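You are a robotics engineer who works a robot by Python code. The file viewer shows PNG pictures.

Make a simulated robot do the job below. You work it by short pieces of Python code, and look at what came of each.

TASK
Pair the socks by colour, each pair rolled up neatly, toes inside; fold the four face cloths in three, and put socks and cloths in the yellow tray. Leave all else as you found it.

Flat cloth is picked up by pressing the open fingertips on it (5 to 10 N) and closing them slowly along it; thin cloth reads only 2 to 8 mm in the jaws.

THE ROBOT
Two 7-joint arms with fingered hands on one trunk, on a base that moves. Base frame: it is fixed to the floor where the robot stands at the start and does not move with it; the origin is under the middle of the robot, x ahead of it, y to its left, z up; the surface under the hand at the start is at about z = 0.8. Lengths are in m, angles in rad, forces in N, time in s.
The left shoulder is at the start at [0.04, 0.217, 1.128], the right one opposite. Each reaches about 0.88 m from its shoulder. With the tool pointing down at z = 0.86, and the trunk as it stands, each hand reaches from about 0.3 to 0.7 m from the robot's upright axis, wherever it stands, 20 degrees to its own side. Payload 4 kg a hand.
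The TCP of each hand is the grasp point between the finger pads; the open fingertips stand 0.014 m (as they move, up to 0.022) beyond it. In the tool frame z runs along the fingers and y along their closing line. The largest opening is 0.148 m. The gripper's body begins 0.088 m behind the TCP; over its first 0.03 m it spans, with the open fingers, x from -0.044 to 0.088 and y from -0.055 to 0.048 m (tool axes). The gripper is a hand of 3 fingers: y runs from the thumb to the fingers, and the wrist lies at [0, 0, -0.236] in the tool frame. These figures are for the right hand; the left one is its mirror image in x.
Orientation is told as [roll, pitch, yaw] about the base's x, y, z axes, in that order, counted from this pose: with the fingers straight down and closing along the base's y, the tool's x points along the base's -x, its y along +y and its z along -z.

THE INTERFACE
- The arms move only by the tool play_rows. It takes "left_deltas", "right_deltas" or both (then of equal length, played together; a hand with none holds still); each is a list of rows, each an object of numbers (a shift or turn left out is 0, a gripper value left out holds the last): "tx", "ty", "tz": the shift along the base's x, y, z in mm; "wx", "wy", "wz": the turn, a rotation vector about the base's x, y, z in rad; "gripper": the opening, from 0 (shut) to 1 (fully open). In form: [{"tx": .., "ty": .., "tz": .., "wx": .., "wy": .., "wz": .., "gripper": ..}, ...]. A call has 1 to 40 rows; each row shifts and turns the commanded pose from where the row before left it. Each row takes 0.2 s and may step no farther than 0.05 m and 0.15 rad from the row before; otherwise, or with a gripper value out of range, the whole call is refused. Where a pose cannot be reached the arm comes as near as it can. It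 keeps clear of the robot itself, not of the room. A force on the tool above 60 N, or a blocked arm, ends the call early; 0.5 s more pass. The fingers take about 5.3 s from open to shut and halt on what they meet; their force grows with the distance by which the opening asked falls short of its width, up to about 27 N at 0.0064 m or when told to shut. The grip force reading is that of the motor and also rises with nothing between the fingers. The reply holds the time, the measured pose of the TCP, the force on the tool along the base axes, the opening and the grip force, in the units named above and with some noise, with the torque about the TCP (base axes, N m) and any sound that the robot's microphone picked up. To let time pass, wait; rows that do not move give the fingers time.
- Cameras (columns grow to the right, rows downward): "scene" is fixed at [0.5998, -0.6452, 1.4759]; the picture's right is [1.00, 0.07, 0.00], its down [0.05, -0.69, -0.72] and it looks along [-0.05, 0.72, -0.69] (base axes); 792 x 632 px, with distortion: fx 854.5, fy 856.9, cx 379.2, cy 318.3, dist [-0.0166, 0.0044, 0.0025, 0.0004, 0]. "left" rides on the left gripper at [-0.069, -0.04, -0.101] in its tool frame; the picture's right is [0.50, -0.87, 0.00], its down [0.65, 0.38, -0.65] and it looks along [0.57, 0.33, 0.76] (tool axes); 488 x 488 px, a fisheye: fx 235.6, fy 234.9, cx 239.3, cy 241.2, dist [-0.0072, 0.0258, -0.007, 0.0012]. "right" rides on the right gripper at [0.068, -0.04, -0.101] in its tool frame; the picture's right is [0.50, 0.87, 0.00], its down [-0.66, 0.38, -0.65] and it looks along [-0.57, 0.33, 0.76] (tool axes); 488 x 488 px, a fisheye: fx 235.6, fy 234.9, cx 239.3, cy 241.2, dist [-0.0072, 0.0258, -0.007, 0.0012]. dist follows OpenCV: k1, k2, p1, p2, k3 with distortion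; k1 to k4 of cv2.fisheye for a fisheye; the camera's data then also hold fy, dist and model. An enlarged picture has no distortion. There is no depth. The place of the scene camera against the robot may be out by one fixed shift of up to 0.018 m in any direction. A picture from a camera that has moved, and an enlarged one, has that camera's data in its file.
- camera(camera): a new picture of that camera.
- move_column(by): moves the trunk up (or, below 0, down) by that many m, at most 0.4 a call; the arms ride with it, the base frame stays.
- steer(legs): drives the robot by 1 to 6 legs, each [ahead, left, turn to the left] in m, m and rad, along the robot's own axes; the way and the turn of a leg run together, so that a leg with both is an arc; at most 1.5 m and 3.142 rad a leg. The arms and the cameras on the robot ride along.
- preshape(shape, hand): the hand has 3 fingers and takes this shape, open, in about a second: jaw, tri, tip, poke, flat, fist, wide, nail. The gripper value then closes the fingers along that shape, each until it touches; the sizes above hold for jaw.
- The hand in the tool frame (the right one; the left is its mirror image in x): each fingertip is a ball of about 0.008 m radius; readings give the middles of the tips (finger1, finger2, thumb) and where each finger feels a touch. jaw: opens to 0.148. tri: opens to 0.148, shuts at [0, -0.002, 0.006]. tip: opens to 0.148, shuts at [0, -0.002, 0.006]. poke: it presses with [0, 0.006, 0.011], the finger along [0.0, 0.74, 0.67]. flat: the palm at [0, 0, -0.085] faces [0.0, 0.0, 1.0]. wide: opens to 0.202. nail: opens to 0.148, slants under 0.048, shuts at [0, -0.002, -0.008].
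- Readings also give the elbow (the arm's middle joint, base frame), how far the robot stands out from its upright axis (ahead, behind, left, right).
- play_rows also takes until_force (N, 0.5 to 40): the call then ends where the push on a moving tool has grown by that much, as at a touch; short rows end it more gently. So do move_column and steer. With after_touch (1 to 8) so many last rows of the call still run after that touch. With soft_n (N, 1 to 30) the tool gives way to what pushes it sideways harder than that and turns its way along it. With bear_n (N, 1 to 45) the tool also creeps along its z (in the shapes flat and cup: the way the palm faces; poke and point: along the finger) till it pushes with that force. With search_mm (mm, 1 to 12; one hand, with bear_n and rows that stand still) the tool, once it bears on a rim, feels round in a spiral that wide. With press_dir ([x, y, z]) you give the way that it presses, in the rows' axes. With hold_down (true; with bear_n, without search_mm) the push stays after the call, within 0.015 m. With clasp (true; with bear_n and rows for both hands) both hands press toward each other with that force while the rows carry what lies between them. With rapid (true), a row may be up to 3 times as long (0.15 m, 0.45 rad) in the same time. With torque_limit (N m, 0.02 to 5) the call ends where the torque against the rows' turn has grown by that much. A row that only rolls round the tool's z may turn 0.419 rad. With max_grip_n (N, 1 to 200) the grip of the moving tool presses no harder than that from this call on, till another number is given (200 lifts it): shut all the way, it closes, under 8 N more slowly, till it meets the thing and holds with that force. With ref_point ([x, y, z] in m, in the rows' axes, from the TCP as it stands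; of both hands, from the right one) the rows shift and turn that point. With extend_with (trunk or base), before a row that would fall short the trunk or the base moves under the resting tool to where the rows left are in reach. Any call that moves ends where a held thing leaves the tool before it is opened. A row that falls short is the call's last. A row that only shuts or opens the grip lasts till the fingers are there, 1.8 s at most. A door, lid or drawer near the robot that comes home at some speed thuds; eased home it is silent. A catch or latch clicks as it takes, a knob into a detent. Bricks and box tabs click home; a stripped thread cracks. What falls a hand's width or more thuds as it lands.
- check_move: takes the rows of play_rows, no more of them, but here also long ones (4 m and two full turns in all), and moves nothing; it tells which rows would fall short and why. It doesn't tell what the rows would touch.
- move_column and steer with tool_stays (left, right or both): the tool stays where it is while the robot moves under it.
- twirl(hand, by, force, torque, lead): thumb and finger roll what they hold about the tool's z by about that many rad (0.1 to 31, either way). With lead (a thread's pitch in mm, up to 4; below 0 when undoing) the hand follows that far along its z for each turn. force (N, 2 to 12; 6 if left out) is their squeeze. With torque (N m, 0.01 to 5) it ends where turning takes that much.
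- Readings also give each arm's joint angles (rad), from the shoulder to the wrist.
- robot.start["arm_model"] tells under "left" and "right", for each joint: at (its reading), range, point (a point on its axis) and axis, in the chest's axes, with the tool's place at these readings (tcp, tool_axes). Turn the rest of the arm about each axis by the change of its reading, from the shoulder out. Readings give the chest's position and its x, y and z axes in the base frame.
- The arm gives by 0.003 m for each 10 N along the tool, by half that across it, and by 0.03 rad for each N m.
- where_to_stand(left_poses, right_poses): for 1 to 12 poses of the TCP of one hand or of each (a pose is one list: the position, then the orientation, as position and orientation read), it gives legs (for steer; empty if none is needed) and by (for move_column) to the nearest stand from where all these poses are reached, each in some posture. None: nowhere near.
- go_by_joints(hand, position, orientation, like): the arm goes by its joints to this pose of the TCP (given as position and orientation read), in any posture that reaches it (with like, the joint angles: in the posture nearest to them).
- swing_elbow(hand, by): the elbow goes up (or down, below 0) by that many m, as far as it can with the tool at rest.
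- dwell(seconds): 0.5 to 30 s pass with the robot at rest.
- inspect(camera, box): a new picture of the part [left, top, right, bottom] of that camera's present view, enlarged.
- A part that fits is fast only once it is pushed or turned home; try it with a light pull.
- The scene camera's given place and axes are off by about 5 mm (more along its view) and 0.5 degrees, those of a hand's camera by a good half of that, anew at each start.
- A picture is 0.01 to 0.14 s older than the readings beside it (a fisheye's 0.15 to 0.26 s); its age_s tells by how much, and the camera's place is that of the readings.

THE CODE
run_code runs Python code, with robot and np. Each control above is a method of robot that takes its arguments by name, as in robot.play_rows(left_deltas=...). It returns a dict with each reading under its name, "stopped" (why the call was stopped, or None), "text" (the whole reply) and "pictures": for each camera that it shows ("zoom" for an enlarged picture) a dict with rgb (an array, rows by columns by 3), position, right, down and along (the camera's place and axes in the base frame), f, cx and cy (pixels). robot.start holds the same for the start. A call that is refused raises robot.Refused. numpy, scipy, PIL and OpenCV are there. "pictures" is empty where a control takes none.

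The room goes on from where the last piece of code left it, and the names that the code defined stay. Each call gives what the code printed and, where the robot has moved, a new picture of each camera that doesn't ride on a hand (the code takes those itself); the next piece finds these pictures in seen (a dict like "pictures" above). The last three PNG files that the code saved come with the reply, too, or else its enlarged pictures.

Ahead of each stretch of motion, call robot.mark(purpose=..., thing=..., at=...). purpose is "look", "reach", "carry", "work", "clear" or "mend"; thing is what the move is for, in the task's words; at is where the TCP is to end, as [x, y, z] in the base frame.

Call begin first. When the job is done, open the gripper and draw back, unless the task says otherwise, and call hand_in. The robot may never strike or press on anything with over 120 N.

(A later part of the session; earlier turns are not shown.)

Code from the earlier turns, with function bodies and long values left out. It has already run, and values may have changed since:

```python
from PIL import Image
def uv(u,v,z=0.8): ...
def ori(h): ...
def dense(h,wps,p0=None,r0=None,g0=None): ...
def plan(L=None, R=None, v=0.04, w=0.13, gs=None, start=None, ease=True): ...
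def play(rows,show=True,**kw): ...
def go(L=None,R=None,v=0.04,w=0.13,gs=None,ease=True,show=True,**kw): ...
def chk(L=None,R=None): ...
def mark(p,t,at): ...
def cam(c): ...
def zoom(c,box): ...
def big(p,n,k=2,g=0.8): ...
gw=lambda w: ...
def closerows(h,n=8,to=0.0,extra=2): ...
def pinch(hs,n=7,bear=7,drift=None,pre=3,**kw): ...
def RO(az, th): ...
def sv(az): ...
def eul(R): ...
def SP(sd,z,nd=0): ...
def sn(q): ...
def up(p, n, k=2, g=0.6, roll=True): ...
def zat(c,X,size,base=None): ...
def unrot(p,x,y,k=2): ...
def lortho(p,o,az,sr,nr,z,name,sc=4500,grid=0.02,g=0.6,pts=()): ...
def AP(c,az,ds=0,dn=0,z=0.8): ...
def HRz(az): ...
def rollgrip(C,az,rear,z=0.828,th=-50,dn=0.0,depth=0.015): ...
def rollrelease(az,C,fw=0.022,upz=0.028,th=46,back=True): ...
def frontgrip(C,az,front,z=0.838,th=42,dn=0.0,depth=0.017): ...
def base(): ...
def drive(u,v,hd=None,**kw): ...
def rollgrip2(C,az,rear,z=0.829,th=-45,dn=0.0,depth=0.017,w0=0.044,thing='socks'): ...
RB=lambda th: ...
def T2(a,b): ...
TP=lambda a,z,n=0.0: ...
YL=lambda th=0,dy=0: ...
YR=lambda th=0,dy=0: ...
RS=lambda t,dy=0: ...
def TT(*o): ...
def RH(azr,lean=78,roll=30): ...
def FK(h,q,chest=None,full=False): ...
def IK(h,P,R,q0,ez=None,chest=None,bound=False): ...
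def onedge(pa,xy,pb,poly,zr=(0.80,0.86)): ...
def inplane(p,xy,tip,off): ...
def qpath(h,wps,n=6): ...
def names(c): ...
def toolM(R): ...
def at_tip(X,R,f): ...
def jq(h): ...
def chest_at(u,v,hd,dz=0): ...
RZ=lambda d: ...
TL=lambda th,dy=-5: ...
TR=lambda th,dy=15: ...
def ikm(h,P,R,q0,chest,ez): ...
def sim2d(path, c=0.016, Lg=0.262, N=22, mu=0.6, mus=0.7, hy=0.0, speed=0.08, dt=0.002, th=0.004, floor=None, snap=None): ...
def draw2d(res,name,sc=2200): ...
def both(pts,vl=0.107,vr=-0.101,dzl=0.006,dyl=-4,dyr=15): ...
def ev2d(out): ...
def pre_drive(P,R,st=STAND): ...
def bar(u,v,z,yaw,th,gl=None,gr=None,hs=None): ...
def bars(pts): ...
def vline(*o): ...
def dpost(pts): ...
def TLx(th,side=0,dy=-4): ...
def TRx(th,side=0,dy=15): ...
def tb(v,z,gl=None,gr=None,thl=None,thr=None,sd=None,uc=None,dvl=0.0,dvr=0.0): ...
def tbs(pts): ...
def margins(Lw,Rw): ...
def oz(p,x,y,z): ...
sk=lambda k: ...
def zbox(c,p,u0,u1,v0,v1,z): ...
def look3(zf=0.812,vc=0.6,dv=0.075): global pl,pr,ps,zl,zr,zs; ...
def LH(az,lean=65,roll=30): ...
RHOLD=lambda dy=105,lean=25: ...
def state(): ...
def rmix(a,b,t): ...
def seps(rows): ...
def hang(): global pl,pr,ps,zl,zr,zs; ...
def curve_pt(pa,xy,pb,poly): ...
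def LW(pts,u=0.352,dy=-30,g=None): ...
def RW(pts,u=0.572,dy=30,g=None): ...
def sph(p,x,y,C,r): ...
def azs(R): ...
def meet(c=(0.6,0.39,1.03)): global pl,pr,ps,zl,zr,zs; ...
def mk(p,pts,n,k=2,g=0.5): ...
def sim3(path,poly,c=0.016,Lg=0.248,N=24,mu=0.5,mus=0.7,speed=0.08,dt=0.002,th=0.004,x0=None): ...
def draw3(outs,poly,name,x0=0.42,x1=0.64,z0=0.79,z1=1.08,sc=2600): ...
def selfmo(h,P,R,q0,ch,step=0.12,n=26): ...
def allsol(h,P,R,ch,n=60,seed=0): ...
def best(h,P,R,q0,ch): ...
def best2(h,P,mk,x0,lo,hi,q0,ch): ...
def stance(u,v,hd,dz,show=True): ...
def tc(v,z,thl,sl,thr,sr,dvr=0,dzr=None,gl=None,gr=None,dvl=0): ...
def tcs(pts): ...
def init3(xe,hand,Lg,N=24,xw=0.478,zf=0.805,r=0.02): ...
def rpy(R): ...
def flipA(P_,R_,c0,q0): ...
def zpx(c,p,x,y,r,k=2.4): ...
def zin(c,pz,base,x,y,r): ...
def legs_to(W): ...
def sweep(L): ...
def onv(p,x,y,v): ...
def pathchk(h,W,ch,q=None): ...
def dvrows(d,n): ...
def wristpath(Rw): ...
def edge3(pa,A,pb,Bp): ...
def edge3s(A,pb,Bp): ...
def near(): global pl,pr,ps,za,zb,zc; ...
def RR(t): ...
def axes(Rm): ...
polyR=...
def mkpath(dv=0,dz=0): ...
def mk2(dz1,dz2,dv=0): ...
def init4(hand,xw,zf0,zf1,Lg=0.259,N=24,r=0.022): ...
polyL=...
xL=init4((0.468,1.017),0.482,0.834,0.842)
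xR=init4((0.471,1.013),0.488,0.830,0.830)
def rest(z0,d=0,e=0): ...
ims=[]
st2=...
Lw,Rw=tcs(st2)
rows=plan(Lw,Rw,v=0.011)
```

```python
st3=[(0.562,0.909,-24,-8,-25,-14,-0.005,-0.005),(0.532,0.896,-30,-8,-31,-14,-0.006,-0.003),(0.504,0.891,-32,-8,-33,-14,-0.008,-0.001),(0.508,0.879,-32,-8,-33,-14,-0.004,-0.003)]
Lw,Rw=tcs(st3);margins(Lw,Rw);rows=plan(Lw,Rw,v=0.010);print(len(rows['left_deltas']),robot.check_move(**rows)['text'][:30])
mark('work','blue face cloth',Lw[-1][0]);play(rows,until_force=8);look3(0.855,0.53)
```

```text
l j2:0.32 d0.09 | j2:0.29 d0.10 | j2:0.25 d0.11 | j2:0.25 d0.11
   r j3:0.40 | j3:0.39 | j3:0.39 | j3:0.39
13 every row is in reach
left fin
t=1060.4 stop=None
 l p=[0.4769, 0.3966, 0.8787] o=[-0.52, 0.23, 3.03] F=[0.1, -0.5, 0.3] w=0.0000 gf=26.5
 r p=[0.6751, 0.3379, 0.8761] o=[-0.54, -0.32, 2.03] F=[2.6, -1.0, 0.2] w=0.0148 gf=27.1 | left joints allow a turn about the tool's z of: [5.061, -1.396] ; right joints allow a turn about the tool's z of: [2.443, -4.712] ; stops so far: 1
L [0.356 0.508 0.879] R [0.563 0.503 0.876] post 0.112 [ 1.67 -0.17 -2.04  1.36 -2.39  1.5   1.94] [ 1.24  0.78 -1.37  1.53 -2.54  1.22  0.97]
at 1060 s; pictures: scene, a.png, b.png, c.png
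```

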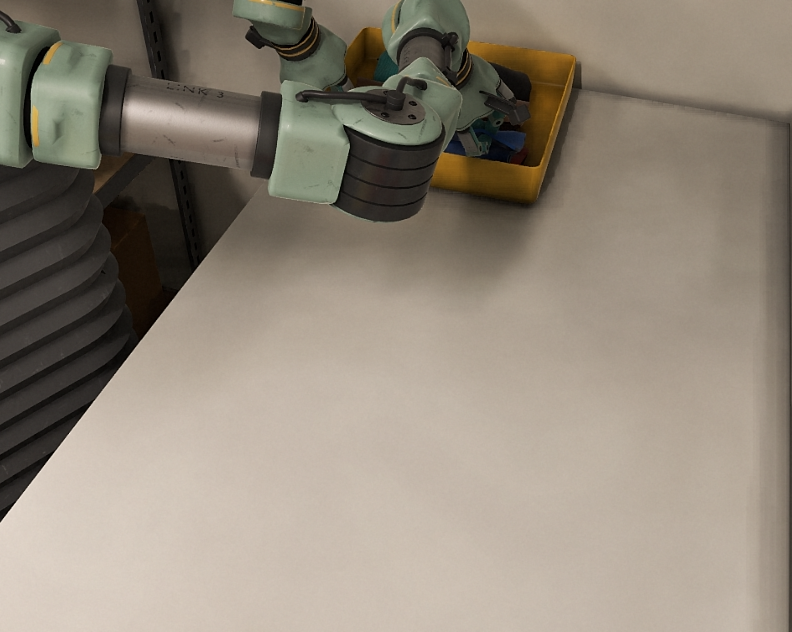

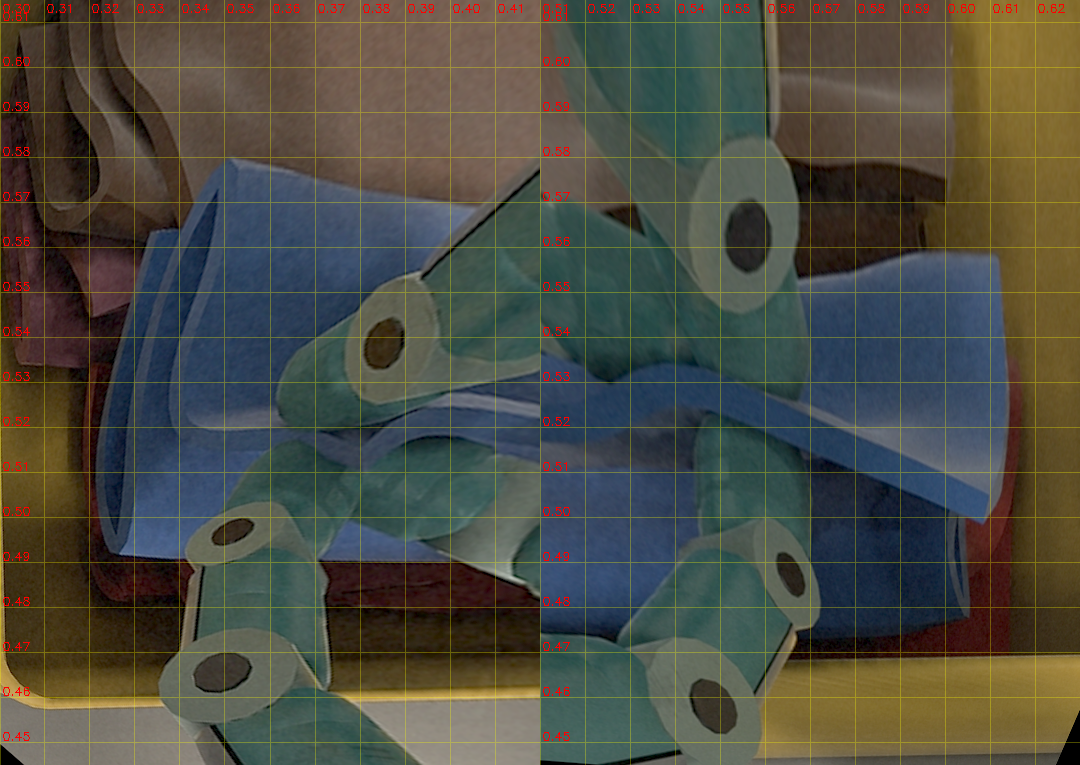

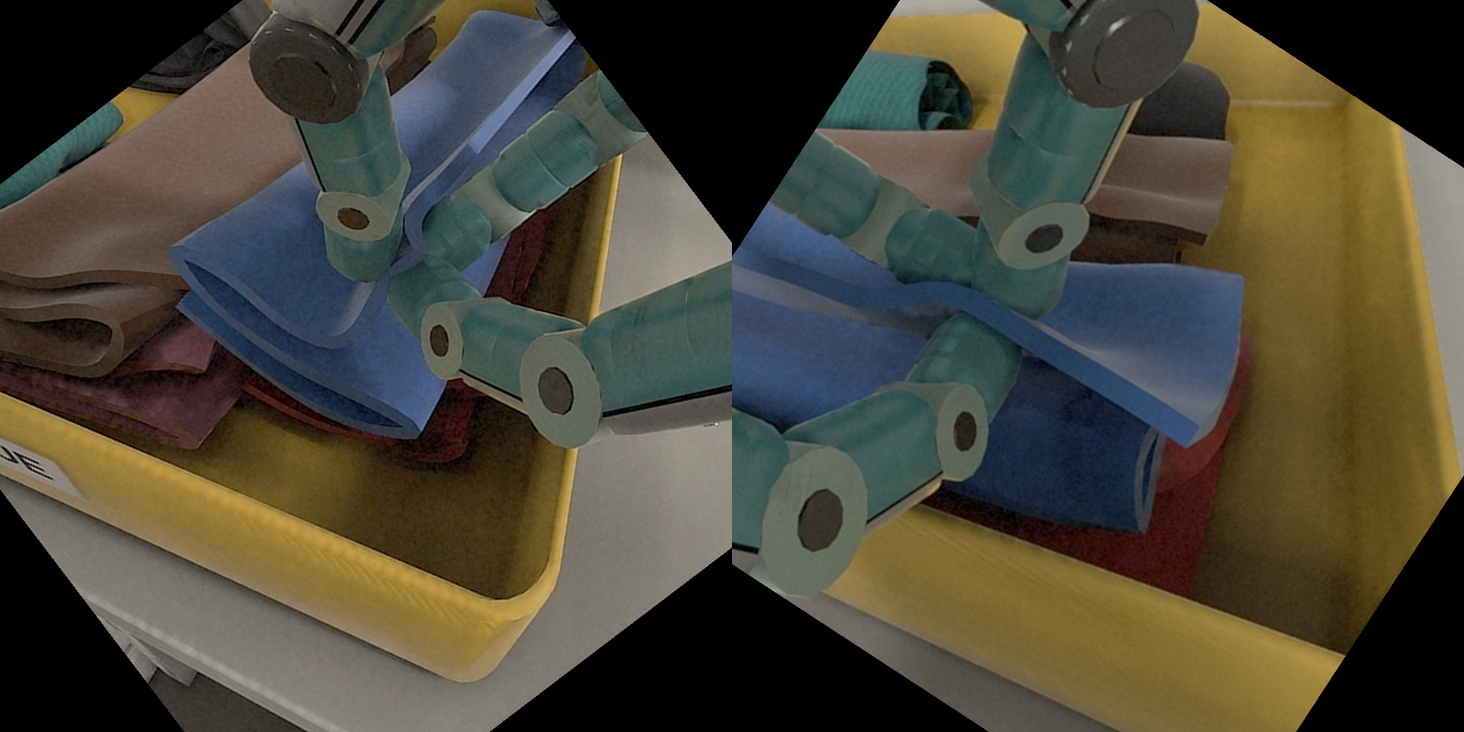

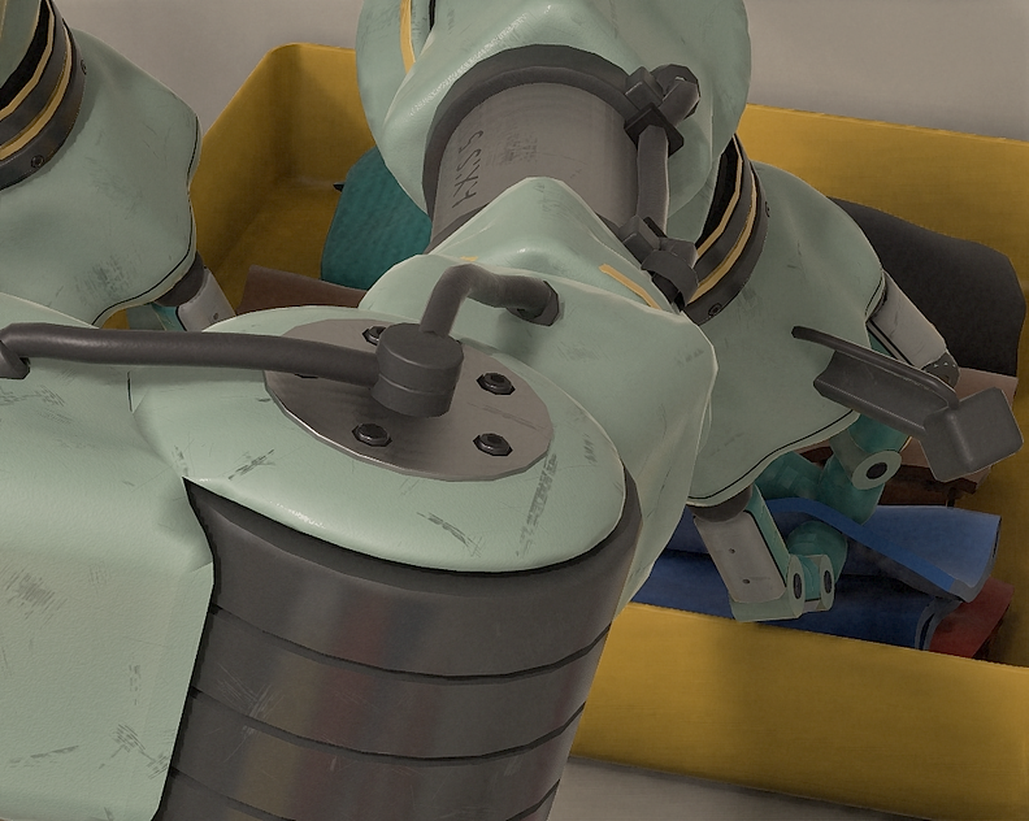

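```python
wp=[(0.492,0.884,-32,-8,-33,-14,-0.002,-0.002,0.22,0.22),(0.478,0.905,-30,-8,-31,-14,0,0,0.22,0.22),(0.462,0.96,-24,-8,-25,-14,0,0,0.3,0.3),(0.45,1.02,-20,-8,-22,-14,0,0,0.4,0.4)]
Lw,Rw=tcs(wp);margins(Lw,Rw)
mark('clear','blue face cloth',Lw[-1][0])
r=play(dict(left_deltas=[dict(gripper=0.22)],right_deltas=[dict(gripper=0.22)]))
rows=plan(Lw,Rw,v=[0.008,0.012,0.025,0.025]);print(len(rows['left_deltas']),robot.check_move(**rows)['text'][:30])
play(rows);look3(0.855,0.53)
```

```text
l j2:0.23 d0.11 | j2:0.25 d0.11 | j2:0.29 d0.10 | j2:0.30 d0.10
   r j3:0.40 | j3:0.40 | j3:0.42 | j3:0.47
t=1061.8 stop=None
 l p=[0.4764, 0.3971, 0.8789] o=[-0.53, 0.23, 3.03] F=[-1.0, -0.1, 0.4] w=0.0328 gf=0.1
 r p=[0.6751, 0.3414, 0.8797] o=[-0.54, -0.32, 2.03] F=[4.7, 2.9, 4.5] w=0.0328 gf=0.1 | right_touch: [[0.0383, 0.0246, -0.0046], -, -] ; left joints allow a turn about the tool's z of: [5.061, -1.396] ; right joints allow a turn about the tool's z of: [2.443, -4.712] ; stops so far: 1
11 every row is in reach
left fin
t=1064.8 stop=None
 l p=[0.4628, 0.3401, 1.0201] o=[-0.33, 0.2, 3.05] F=[-0.4, 0.4, 0.6] w=0.0580 gf=0.1
 r p=[0.662, 0.2832, 1.0164] o=[-0.41, -0.18, 1.95] F=[2.5, 0.0, -0.1] w=0.0585 gf=0.0 | left joints allow a turn about the tool's z of: [4.712, -1.745] ; right joints allow a turn about the tool's z of: [2.618, -4.014] ; stops so far: 1
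L [0.357 0.45  1.02 ] R [0.565 0.447 1.016] post 0.106 [ 1.91 -0.12 -1.8   1.42 -2.09  1.66  1.72] [ 1.6   0.84 -1.44  1.65 -2.4   1.71  0.76]
at 1065 s; pictures: scene, a.png, b.png, c.png
```

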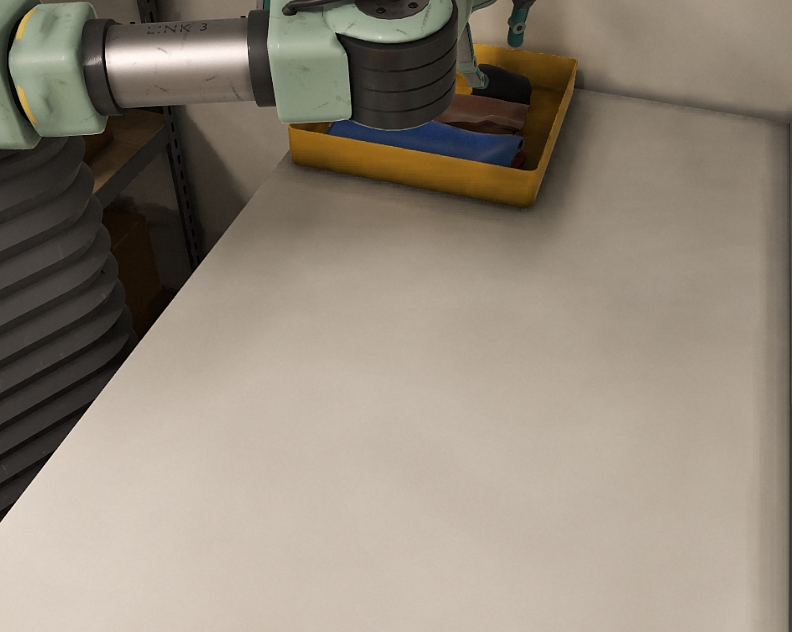

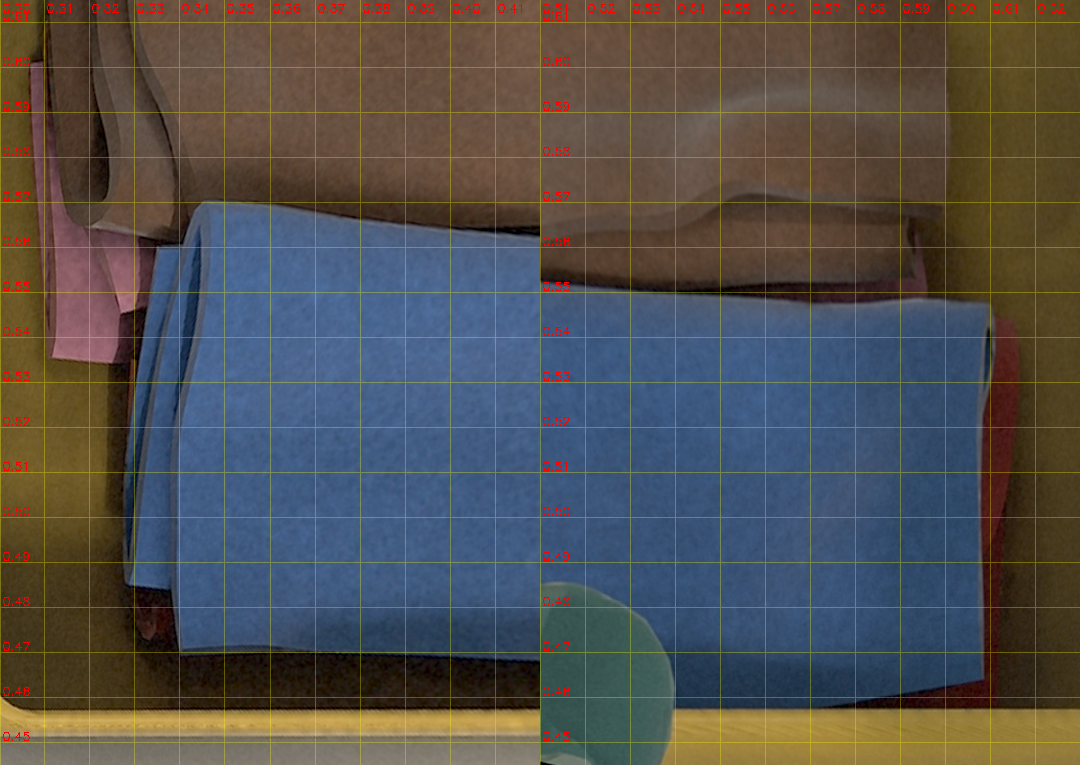

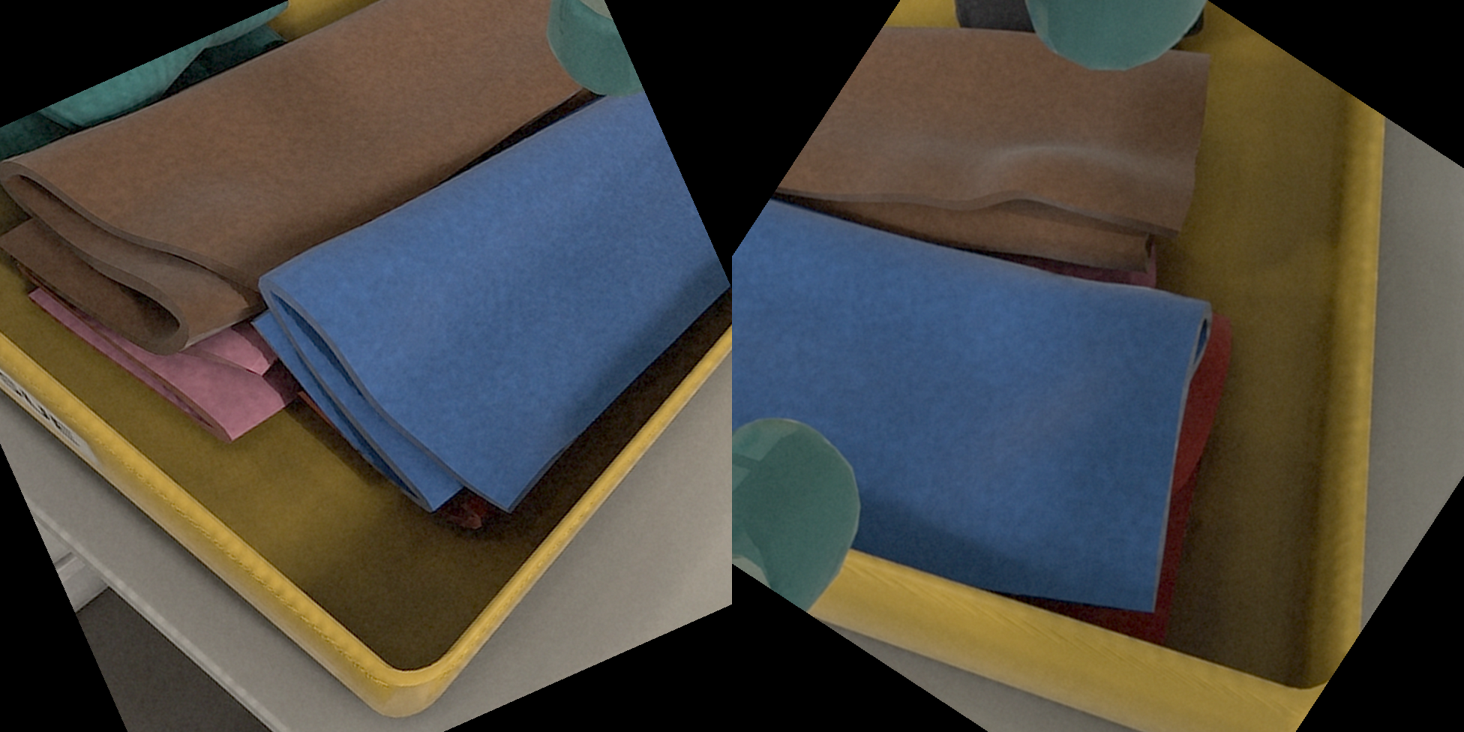

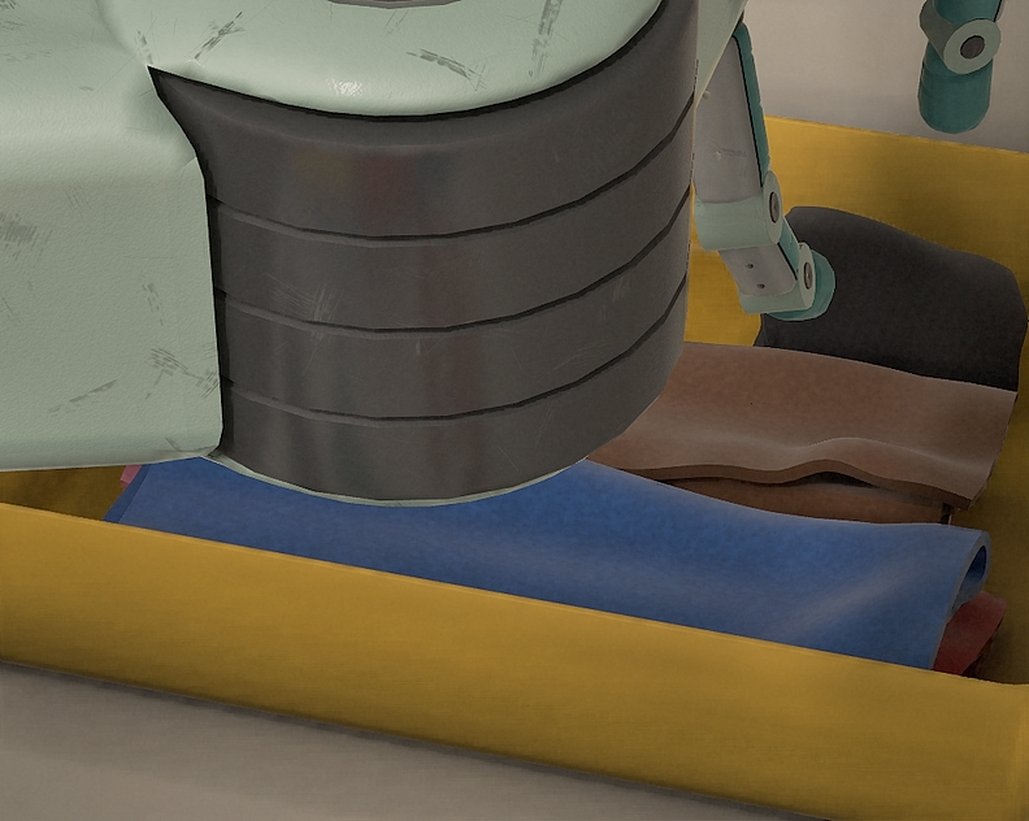

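```python
pl=cam('left');pr=cam('right');ps=cam('scene')
zl=zbox('left',pl,0.29,0.66,0.44,0.83,0.83);up(zl,'a.png',k=2)
zr=zbox('right',pr,0.29,0.66,0.44,0.83,0.83);up(zr,'b.png',k=2)
s0=robot.start['pictures']['scene']['rgb'];a=s0[0:260,250:620];b=ps['rgb'][0:260,250:620]
Image.fromarray(np.vstack([a,b])).resize((370*3,520*3),Image.LANCZOS).save('c.png')
```

```text
at 1065 s; pictures: a.png, b.png, c.png
```

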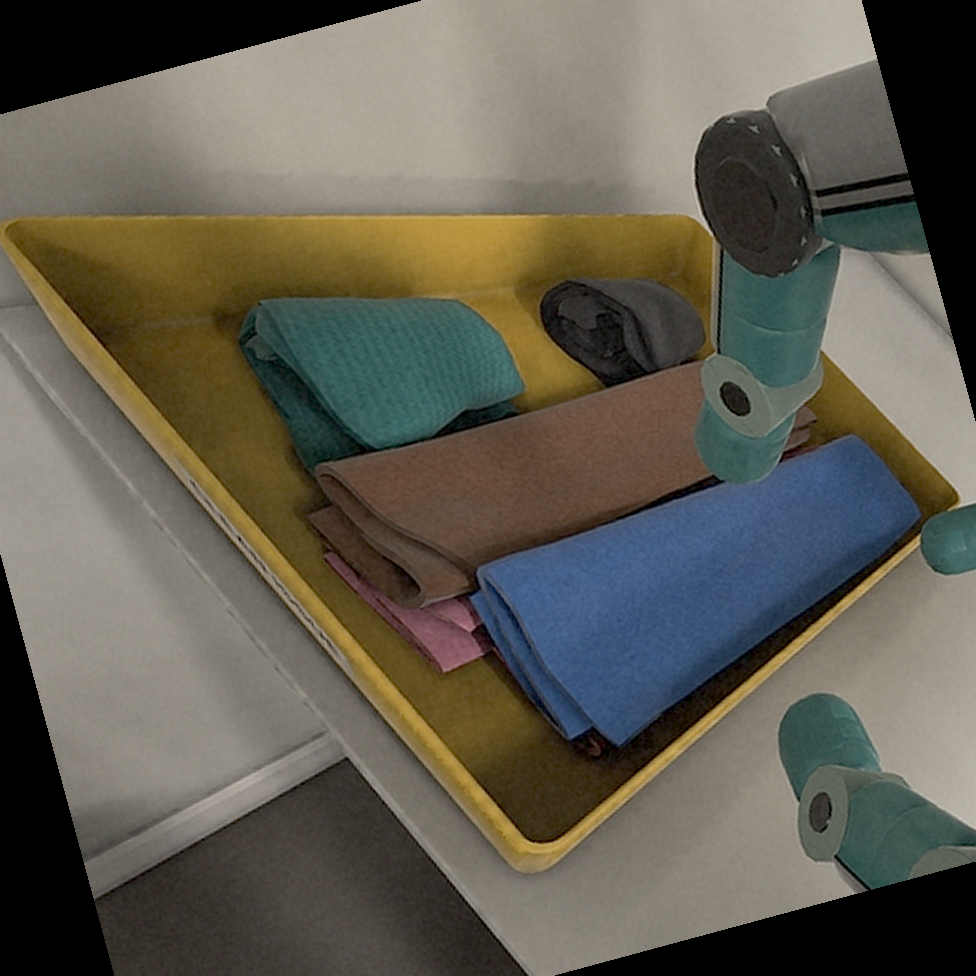

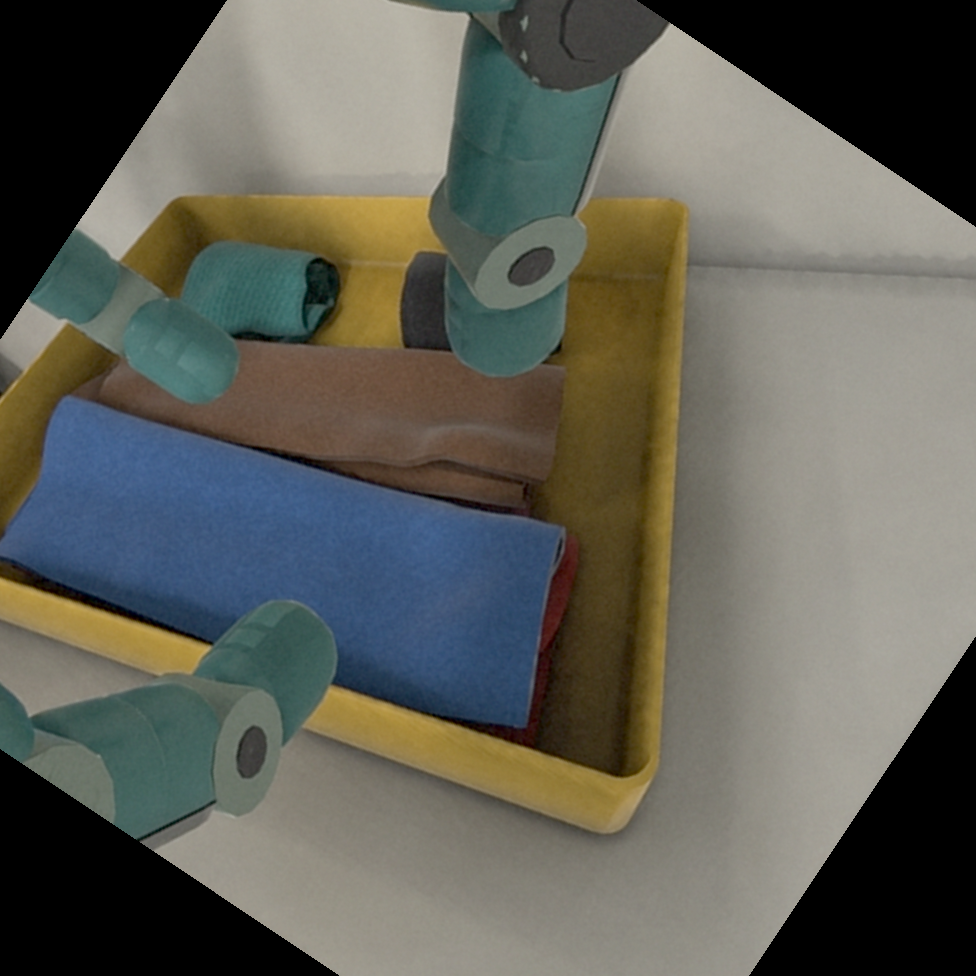

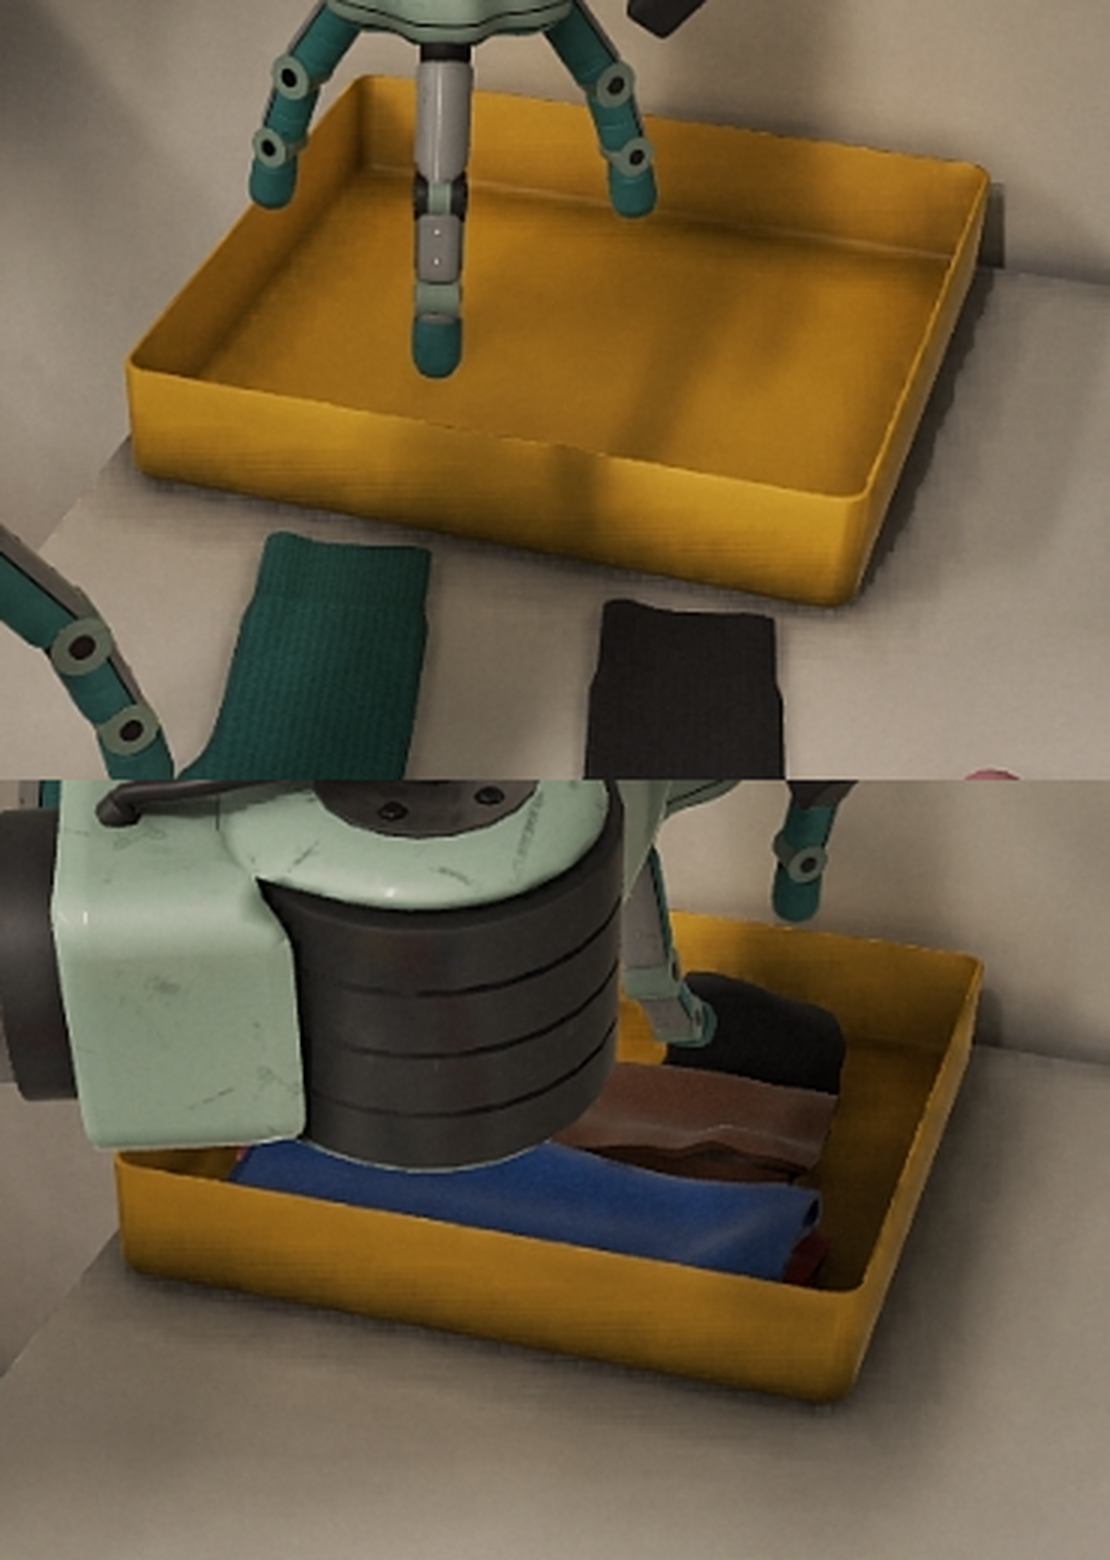

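```python
zl=zat('left',uv(0.39,0.71,0.83),0.17,pl);up(zl,'a.png',k=2,g=0.5)
zr=zat('right',uv(0.42,0.71,0.83),0.17,pr);up(zr,'b.png',k=2,g=0.5)
z2=zat('left',uv(0.56,0.72,0.83),0.15,pl);up(z2,'c.png',k=2,g=0.4)
```

```text
at 1065 s; pictures: a.png, b.png, c.png
```

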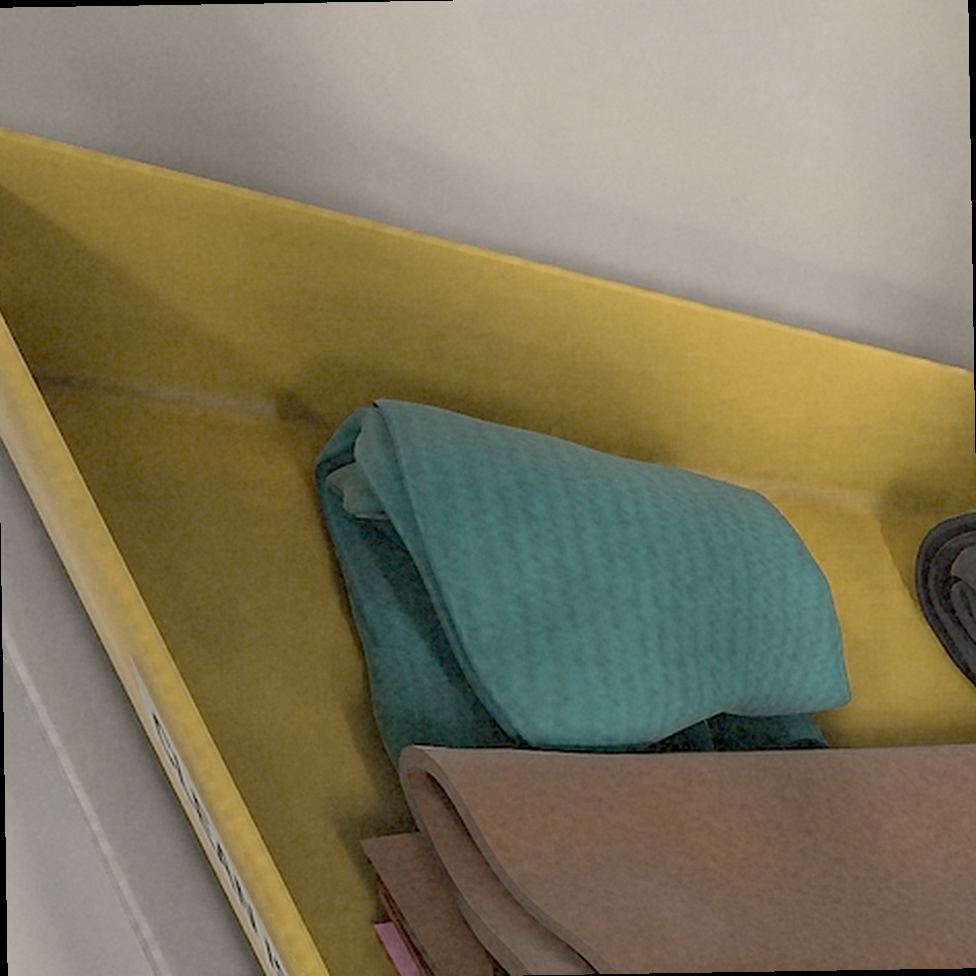

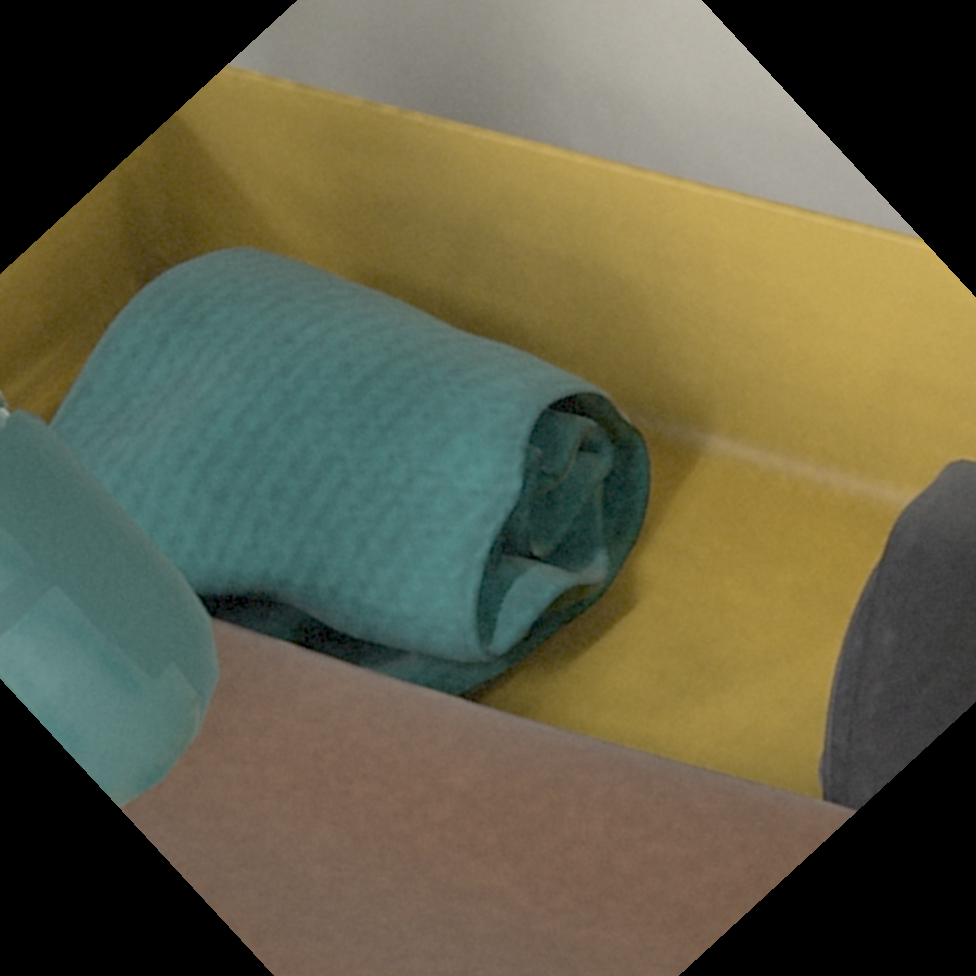

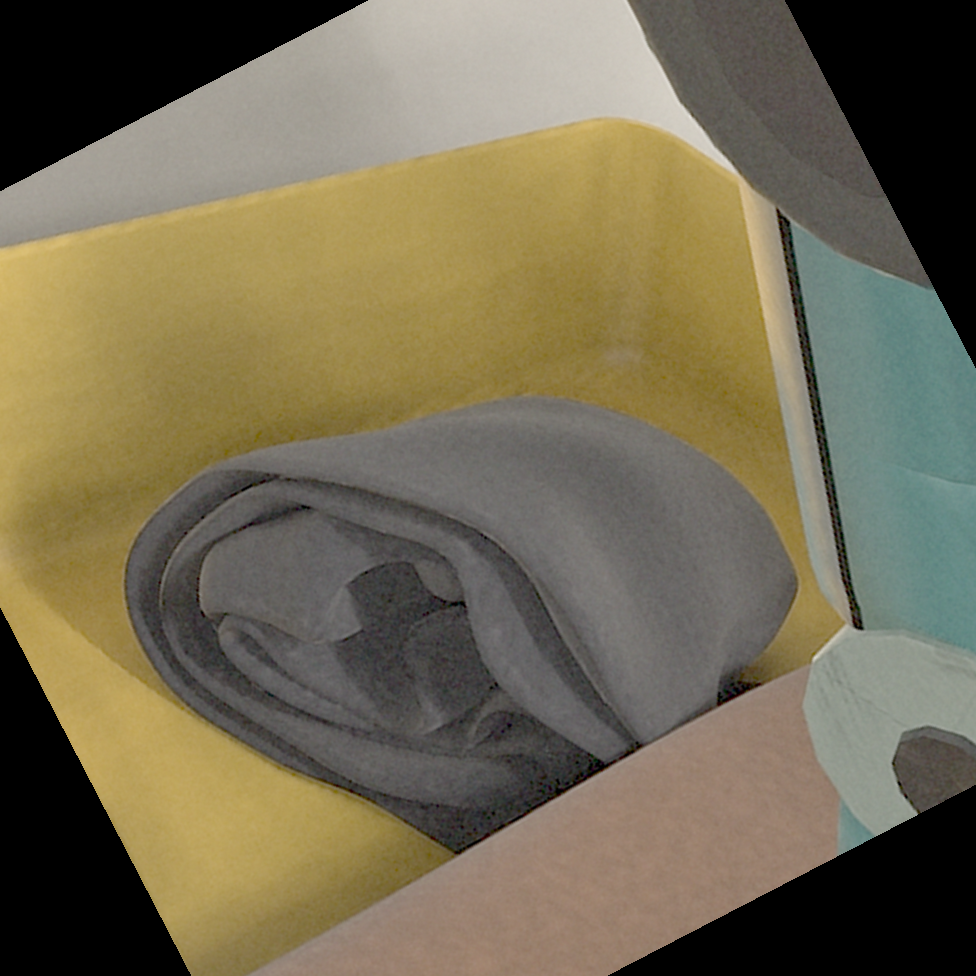

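```python
Lw=[(uv(0.35,0.39,1.08),TLx(-12,-6,-20),0.7),(uv(0.34,0.33,1.12),TLx(-6,-4,-20),1.0)]
Rw=[(uv(0.55,0.32,1.08),TRx(-14,-10,-32),0.7),(uv(0.50,0.14,1.12),TRx(-6,-6,-40),1.0)]
margins(Lw,Rw)
rows=plan(Lw,Rw,v=0.03,gs=0.04);print(len(rows['left_deltas']),robot.check_move(**rows)['text'][:400])
```

```text
   l j2:0.27 d0.11 | j2:0.24 d0.12
   r j3:0.47 | j4:0.28
17 every row is in reach
left fingertips at the last pose, as now bent (base frame): [[0.382, 0.214, 1.109], [0.446, 0.208, 1.115], [0.419, 0.266, 1.117]]
right fingertips at the last pose, as now bent (base frame): [[0.504, -0.029, 1.11], [0.498, 0.035, 1.113], [0.557, 0.008, 1.119]]
at 1065 s; pictures: scene
```

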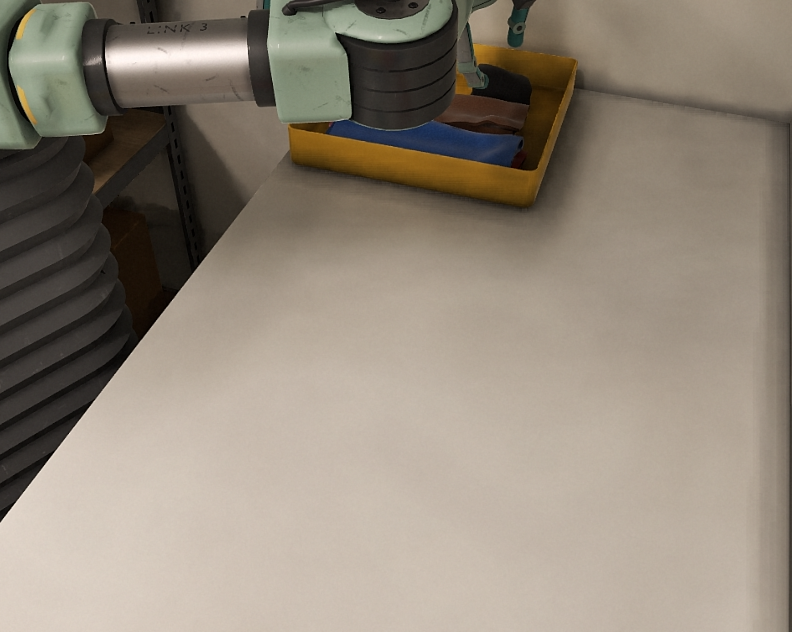

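```python
mark('clear','yellow tray',Lw[-1][0]);play(rows);state()
ps=cam('scene');zs=zat('scene',uv(0.47,0.62,0.83),0.42,ps);big(zs,'a.png',1.3,0.7)
pl=cam('left');zl=zbox('left',pl,0.29,0.66,0.44,0.80,0.83);up(zl,'b.png',k=2)
pr=cam('right');zr=zbox('right',pr,0.29,0.66,0.44,0.80,0.83);up(zr,'c.png',k=2)
```

```text
t=1068.8 stop=None
 l p=[0.4152, 0.2294, 1.1199] o=[-0.09, 0.09, 3.05] F=[0.0, 0.5, 0.5] w=0.1466 gf=0.1
 r p=[0.5188, 0.0046, 1.1197] o=[-0.13, -0.06, 1.66] F=[1.4, 0.1, -0.2] w=0.1470 gf=0.0 | left joints allow a turn about the tool's z of: [4.538, -1.396] ; right joints allow a turn about the tool's z of: [2.443, -3.665] ; stops so far: 1
L [0.34 0.33 1.12] R [0.499 0.14  1.12 ] post 0.122 [ 2.06 -0.16 -1.58  1.4  -1.8   1.88  1.62] [ 2.09  1.36 -1.44  2.24 -2.21  2.52  0.67]
at 1069 s; pictures: scene, a.png, b.png, c.png
```

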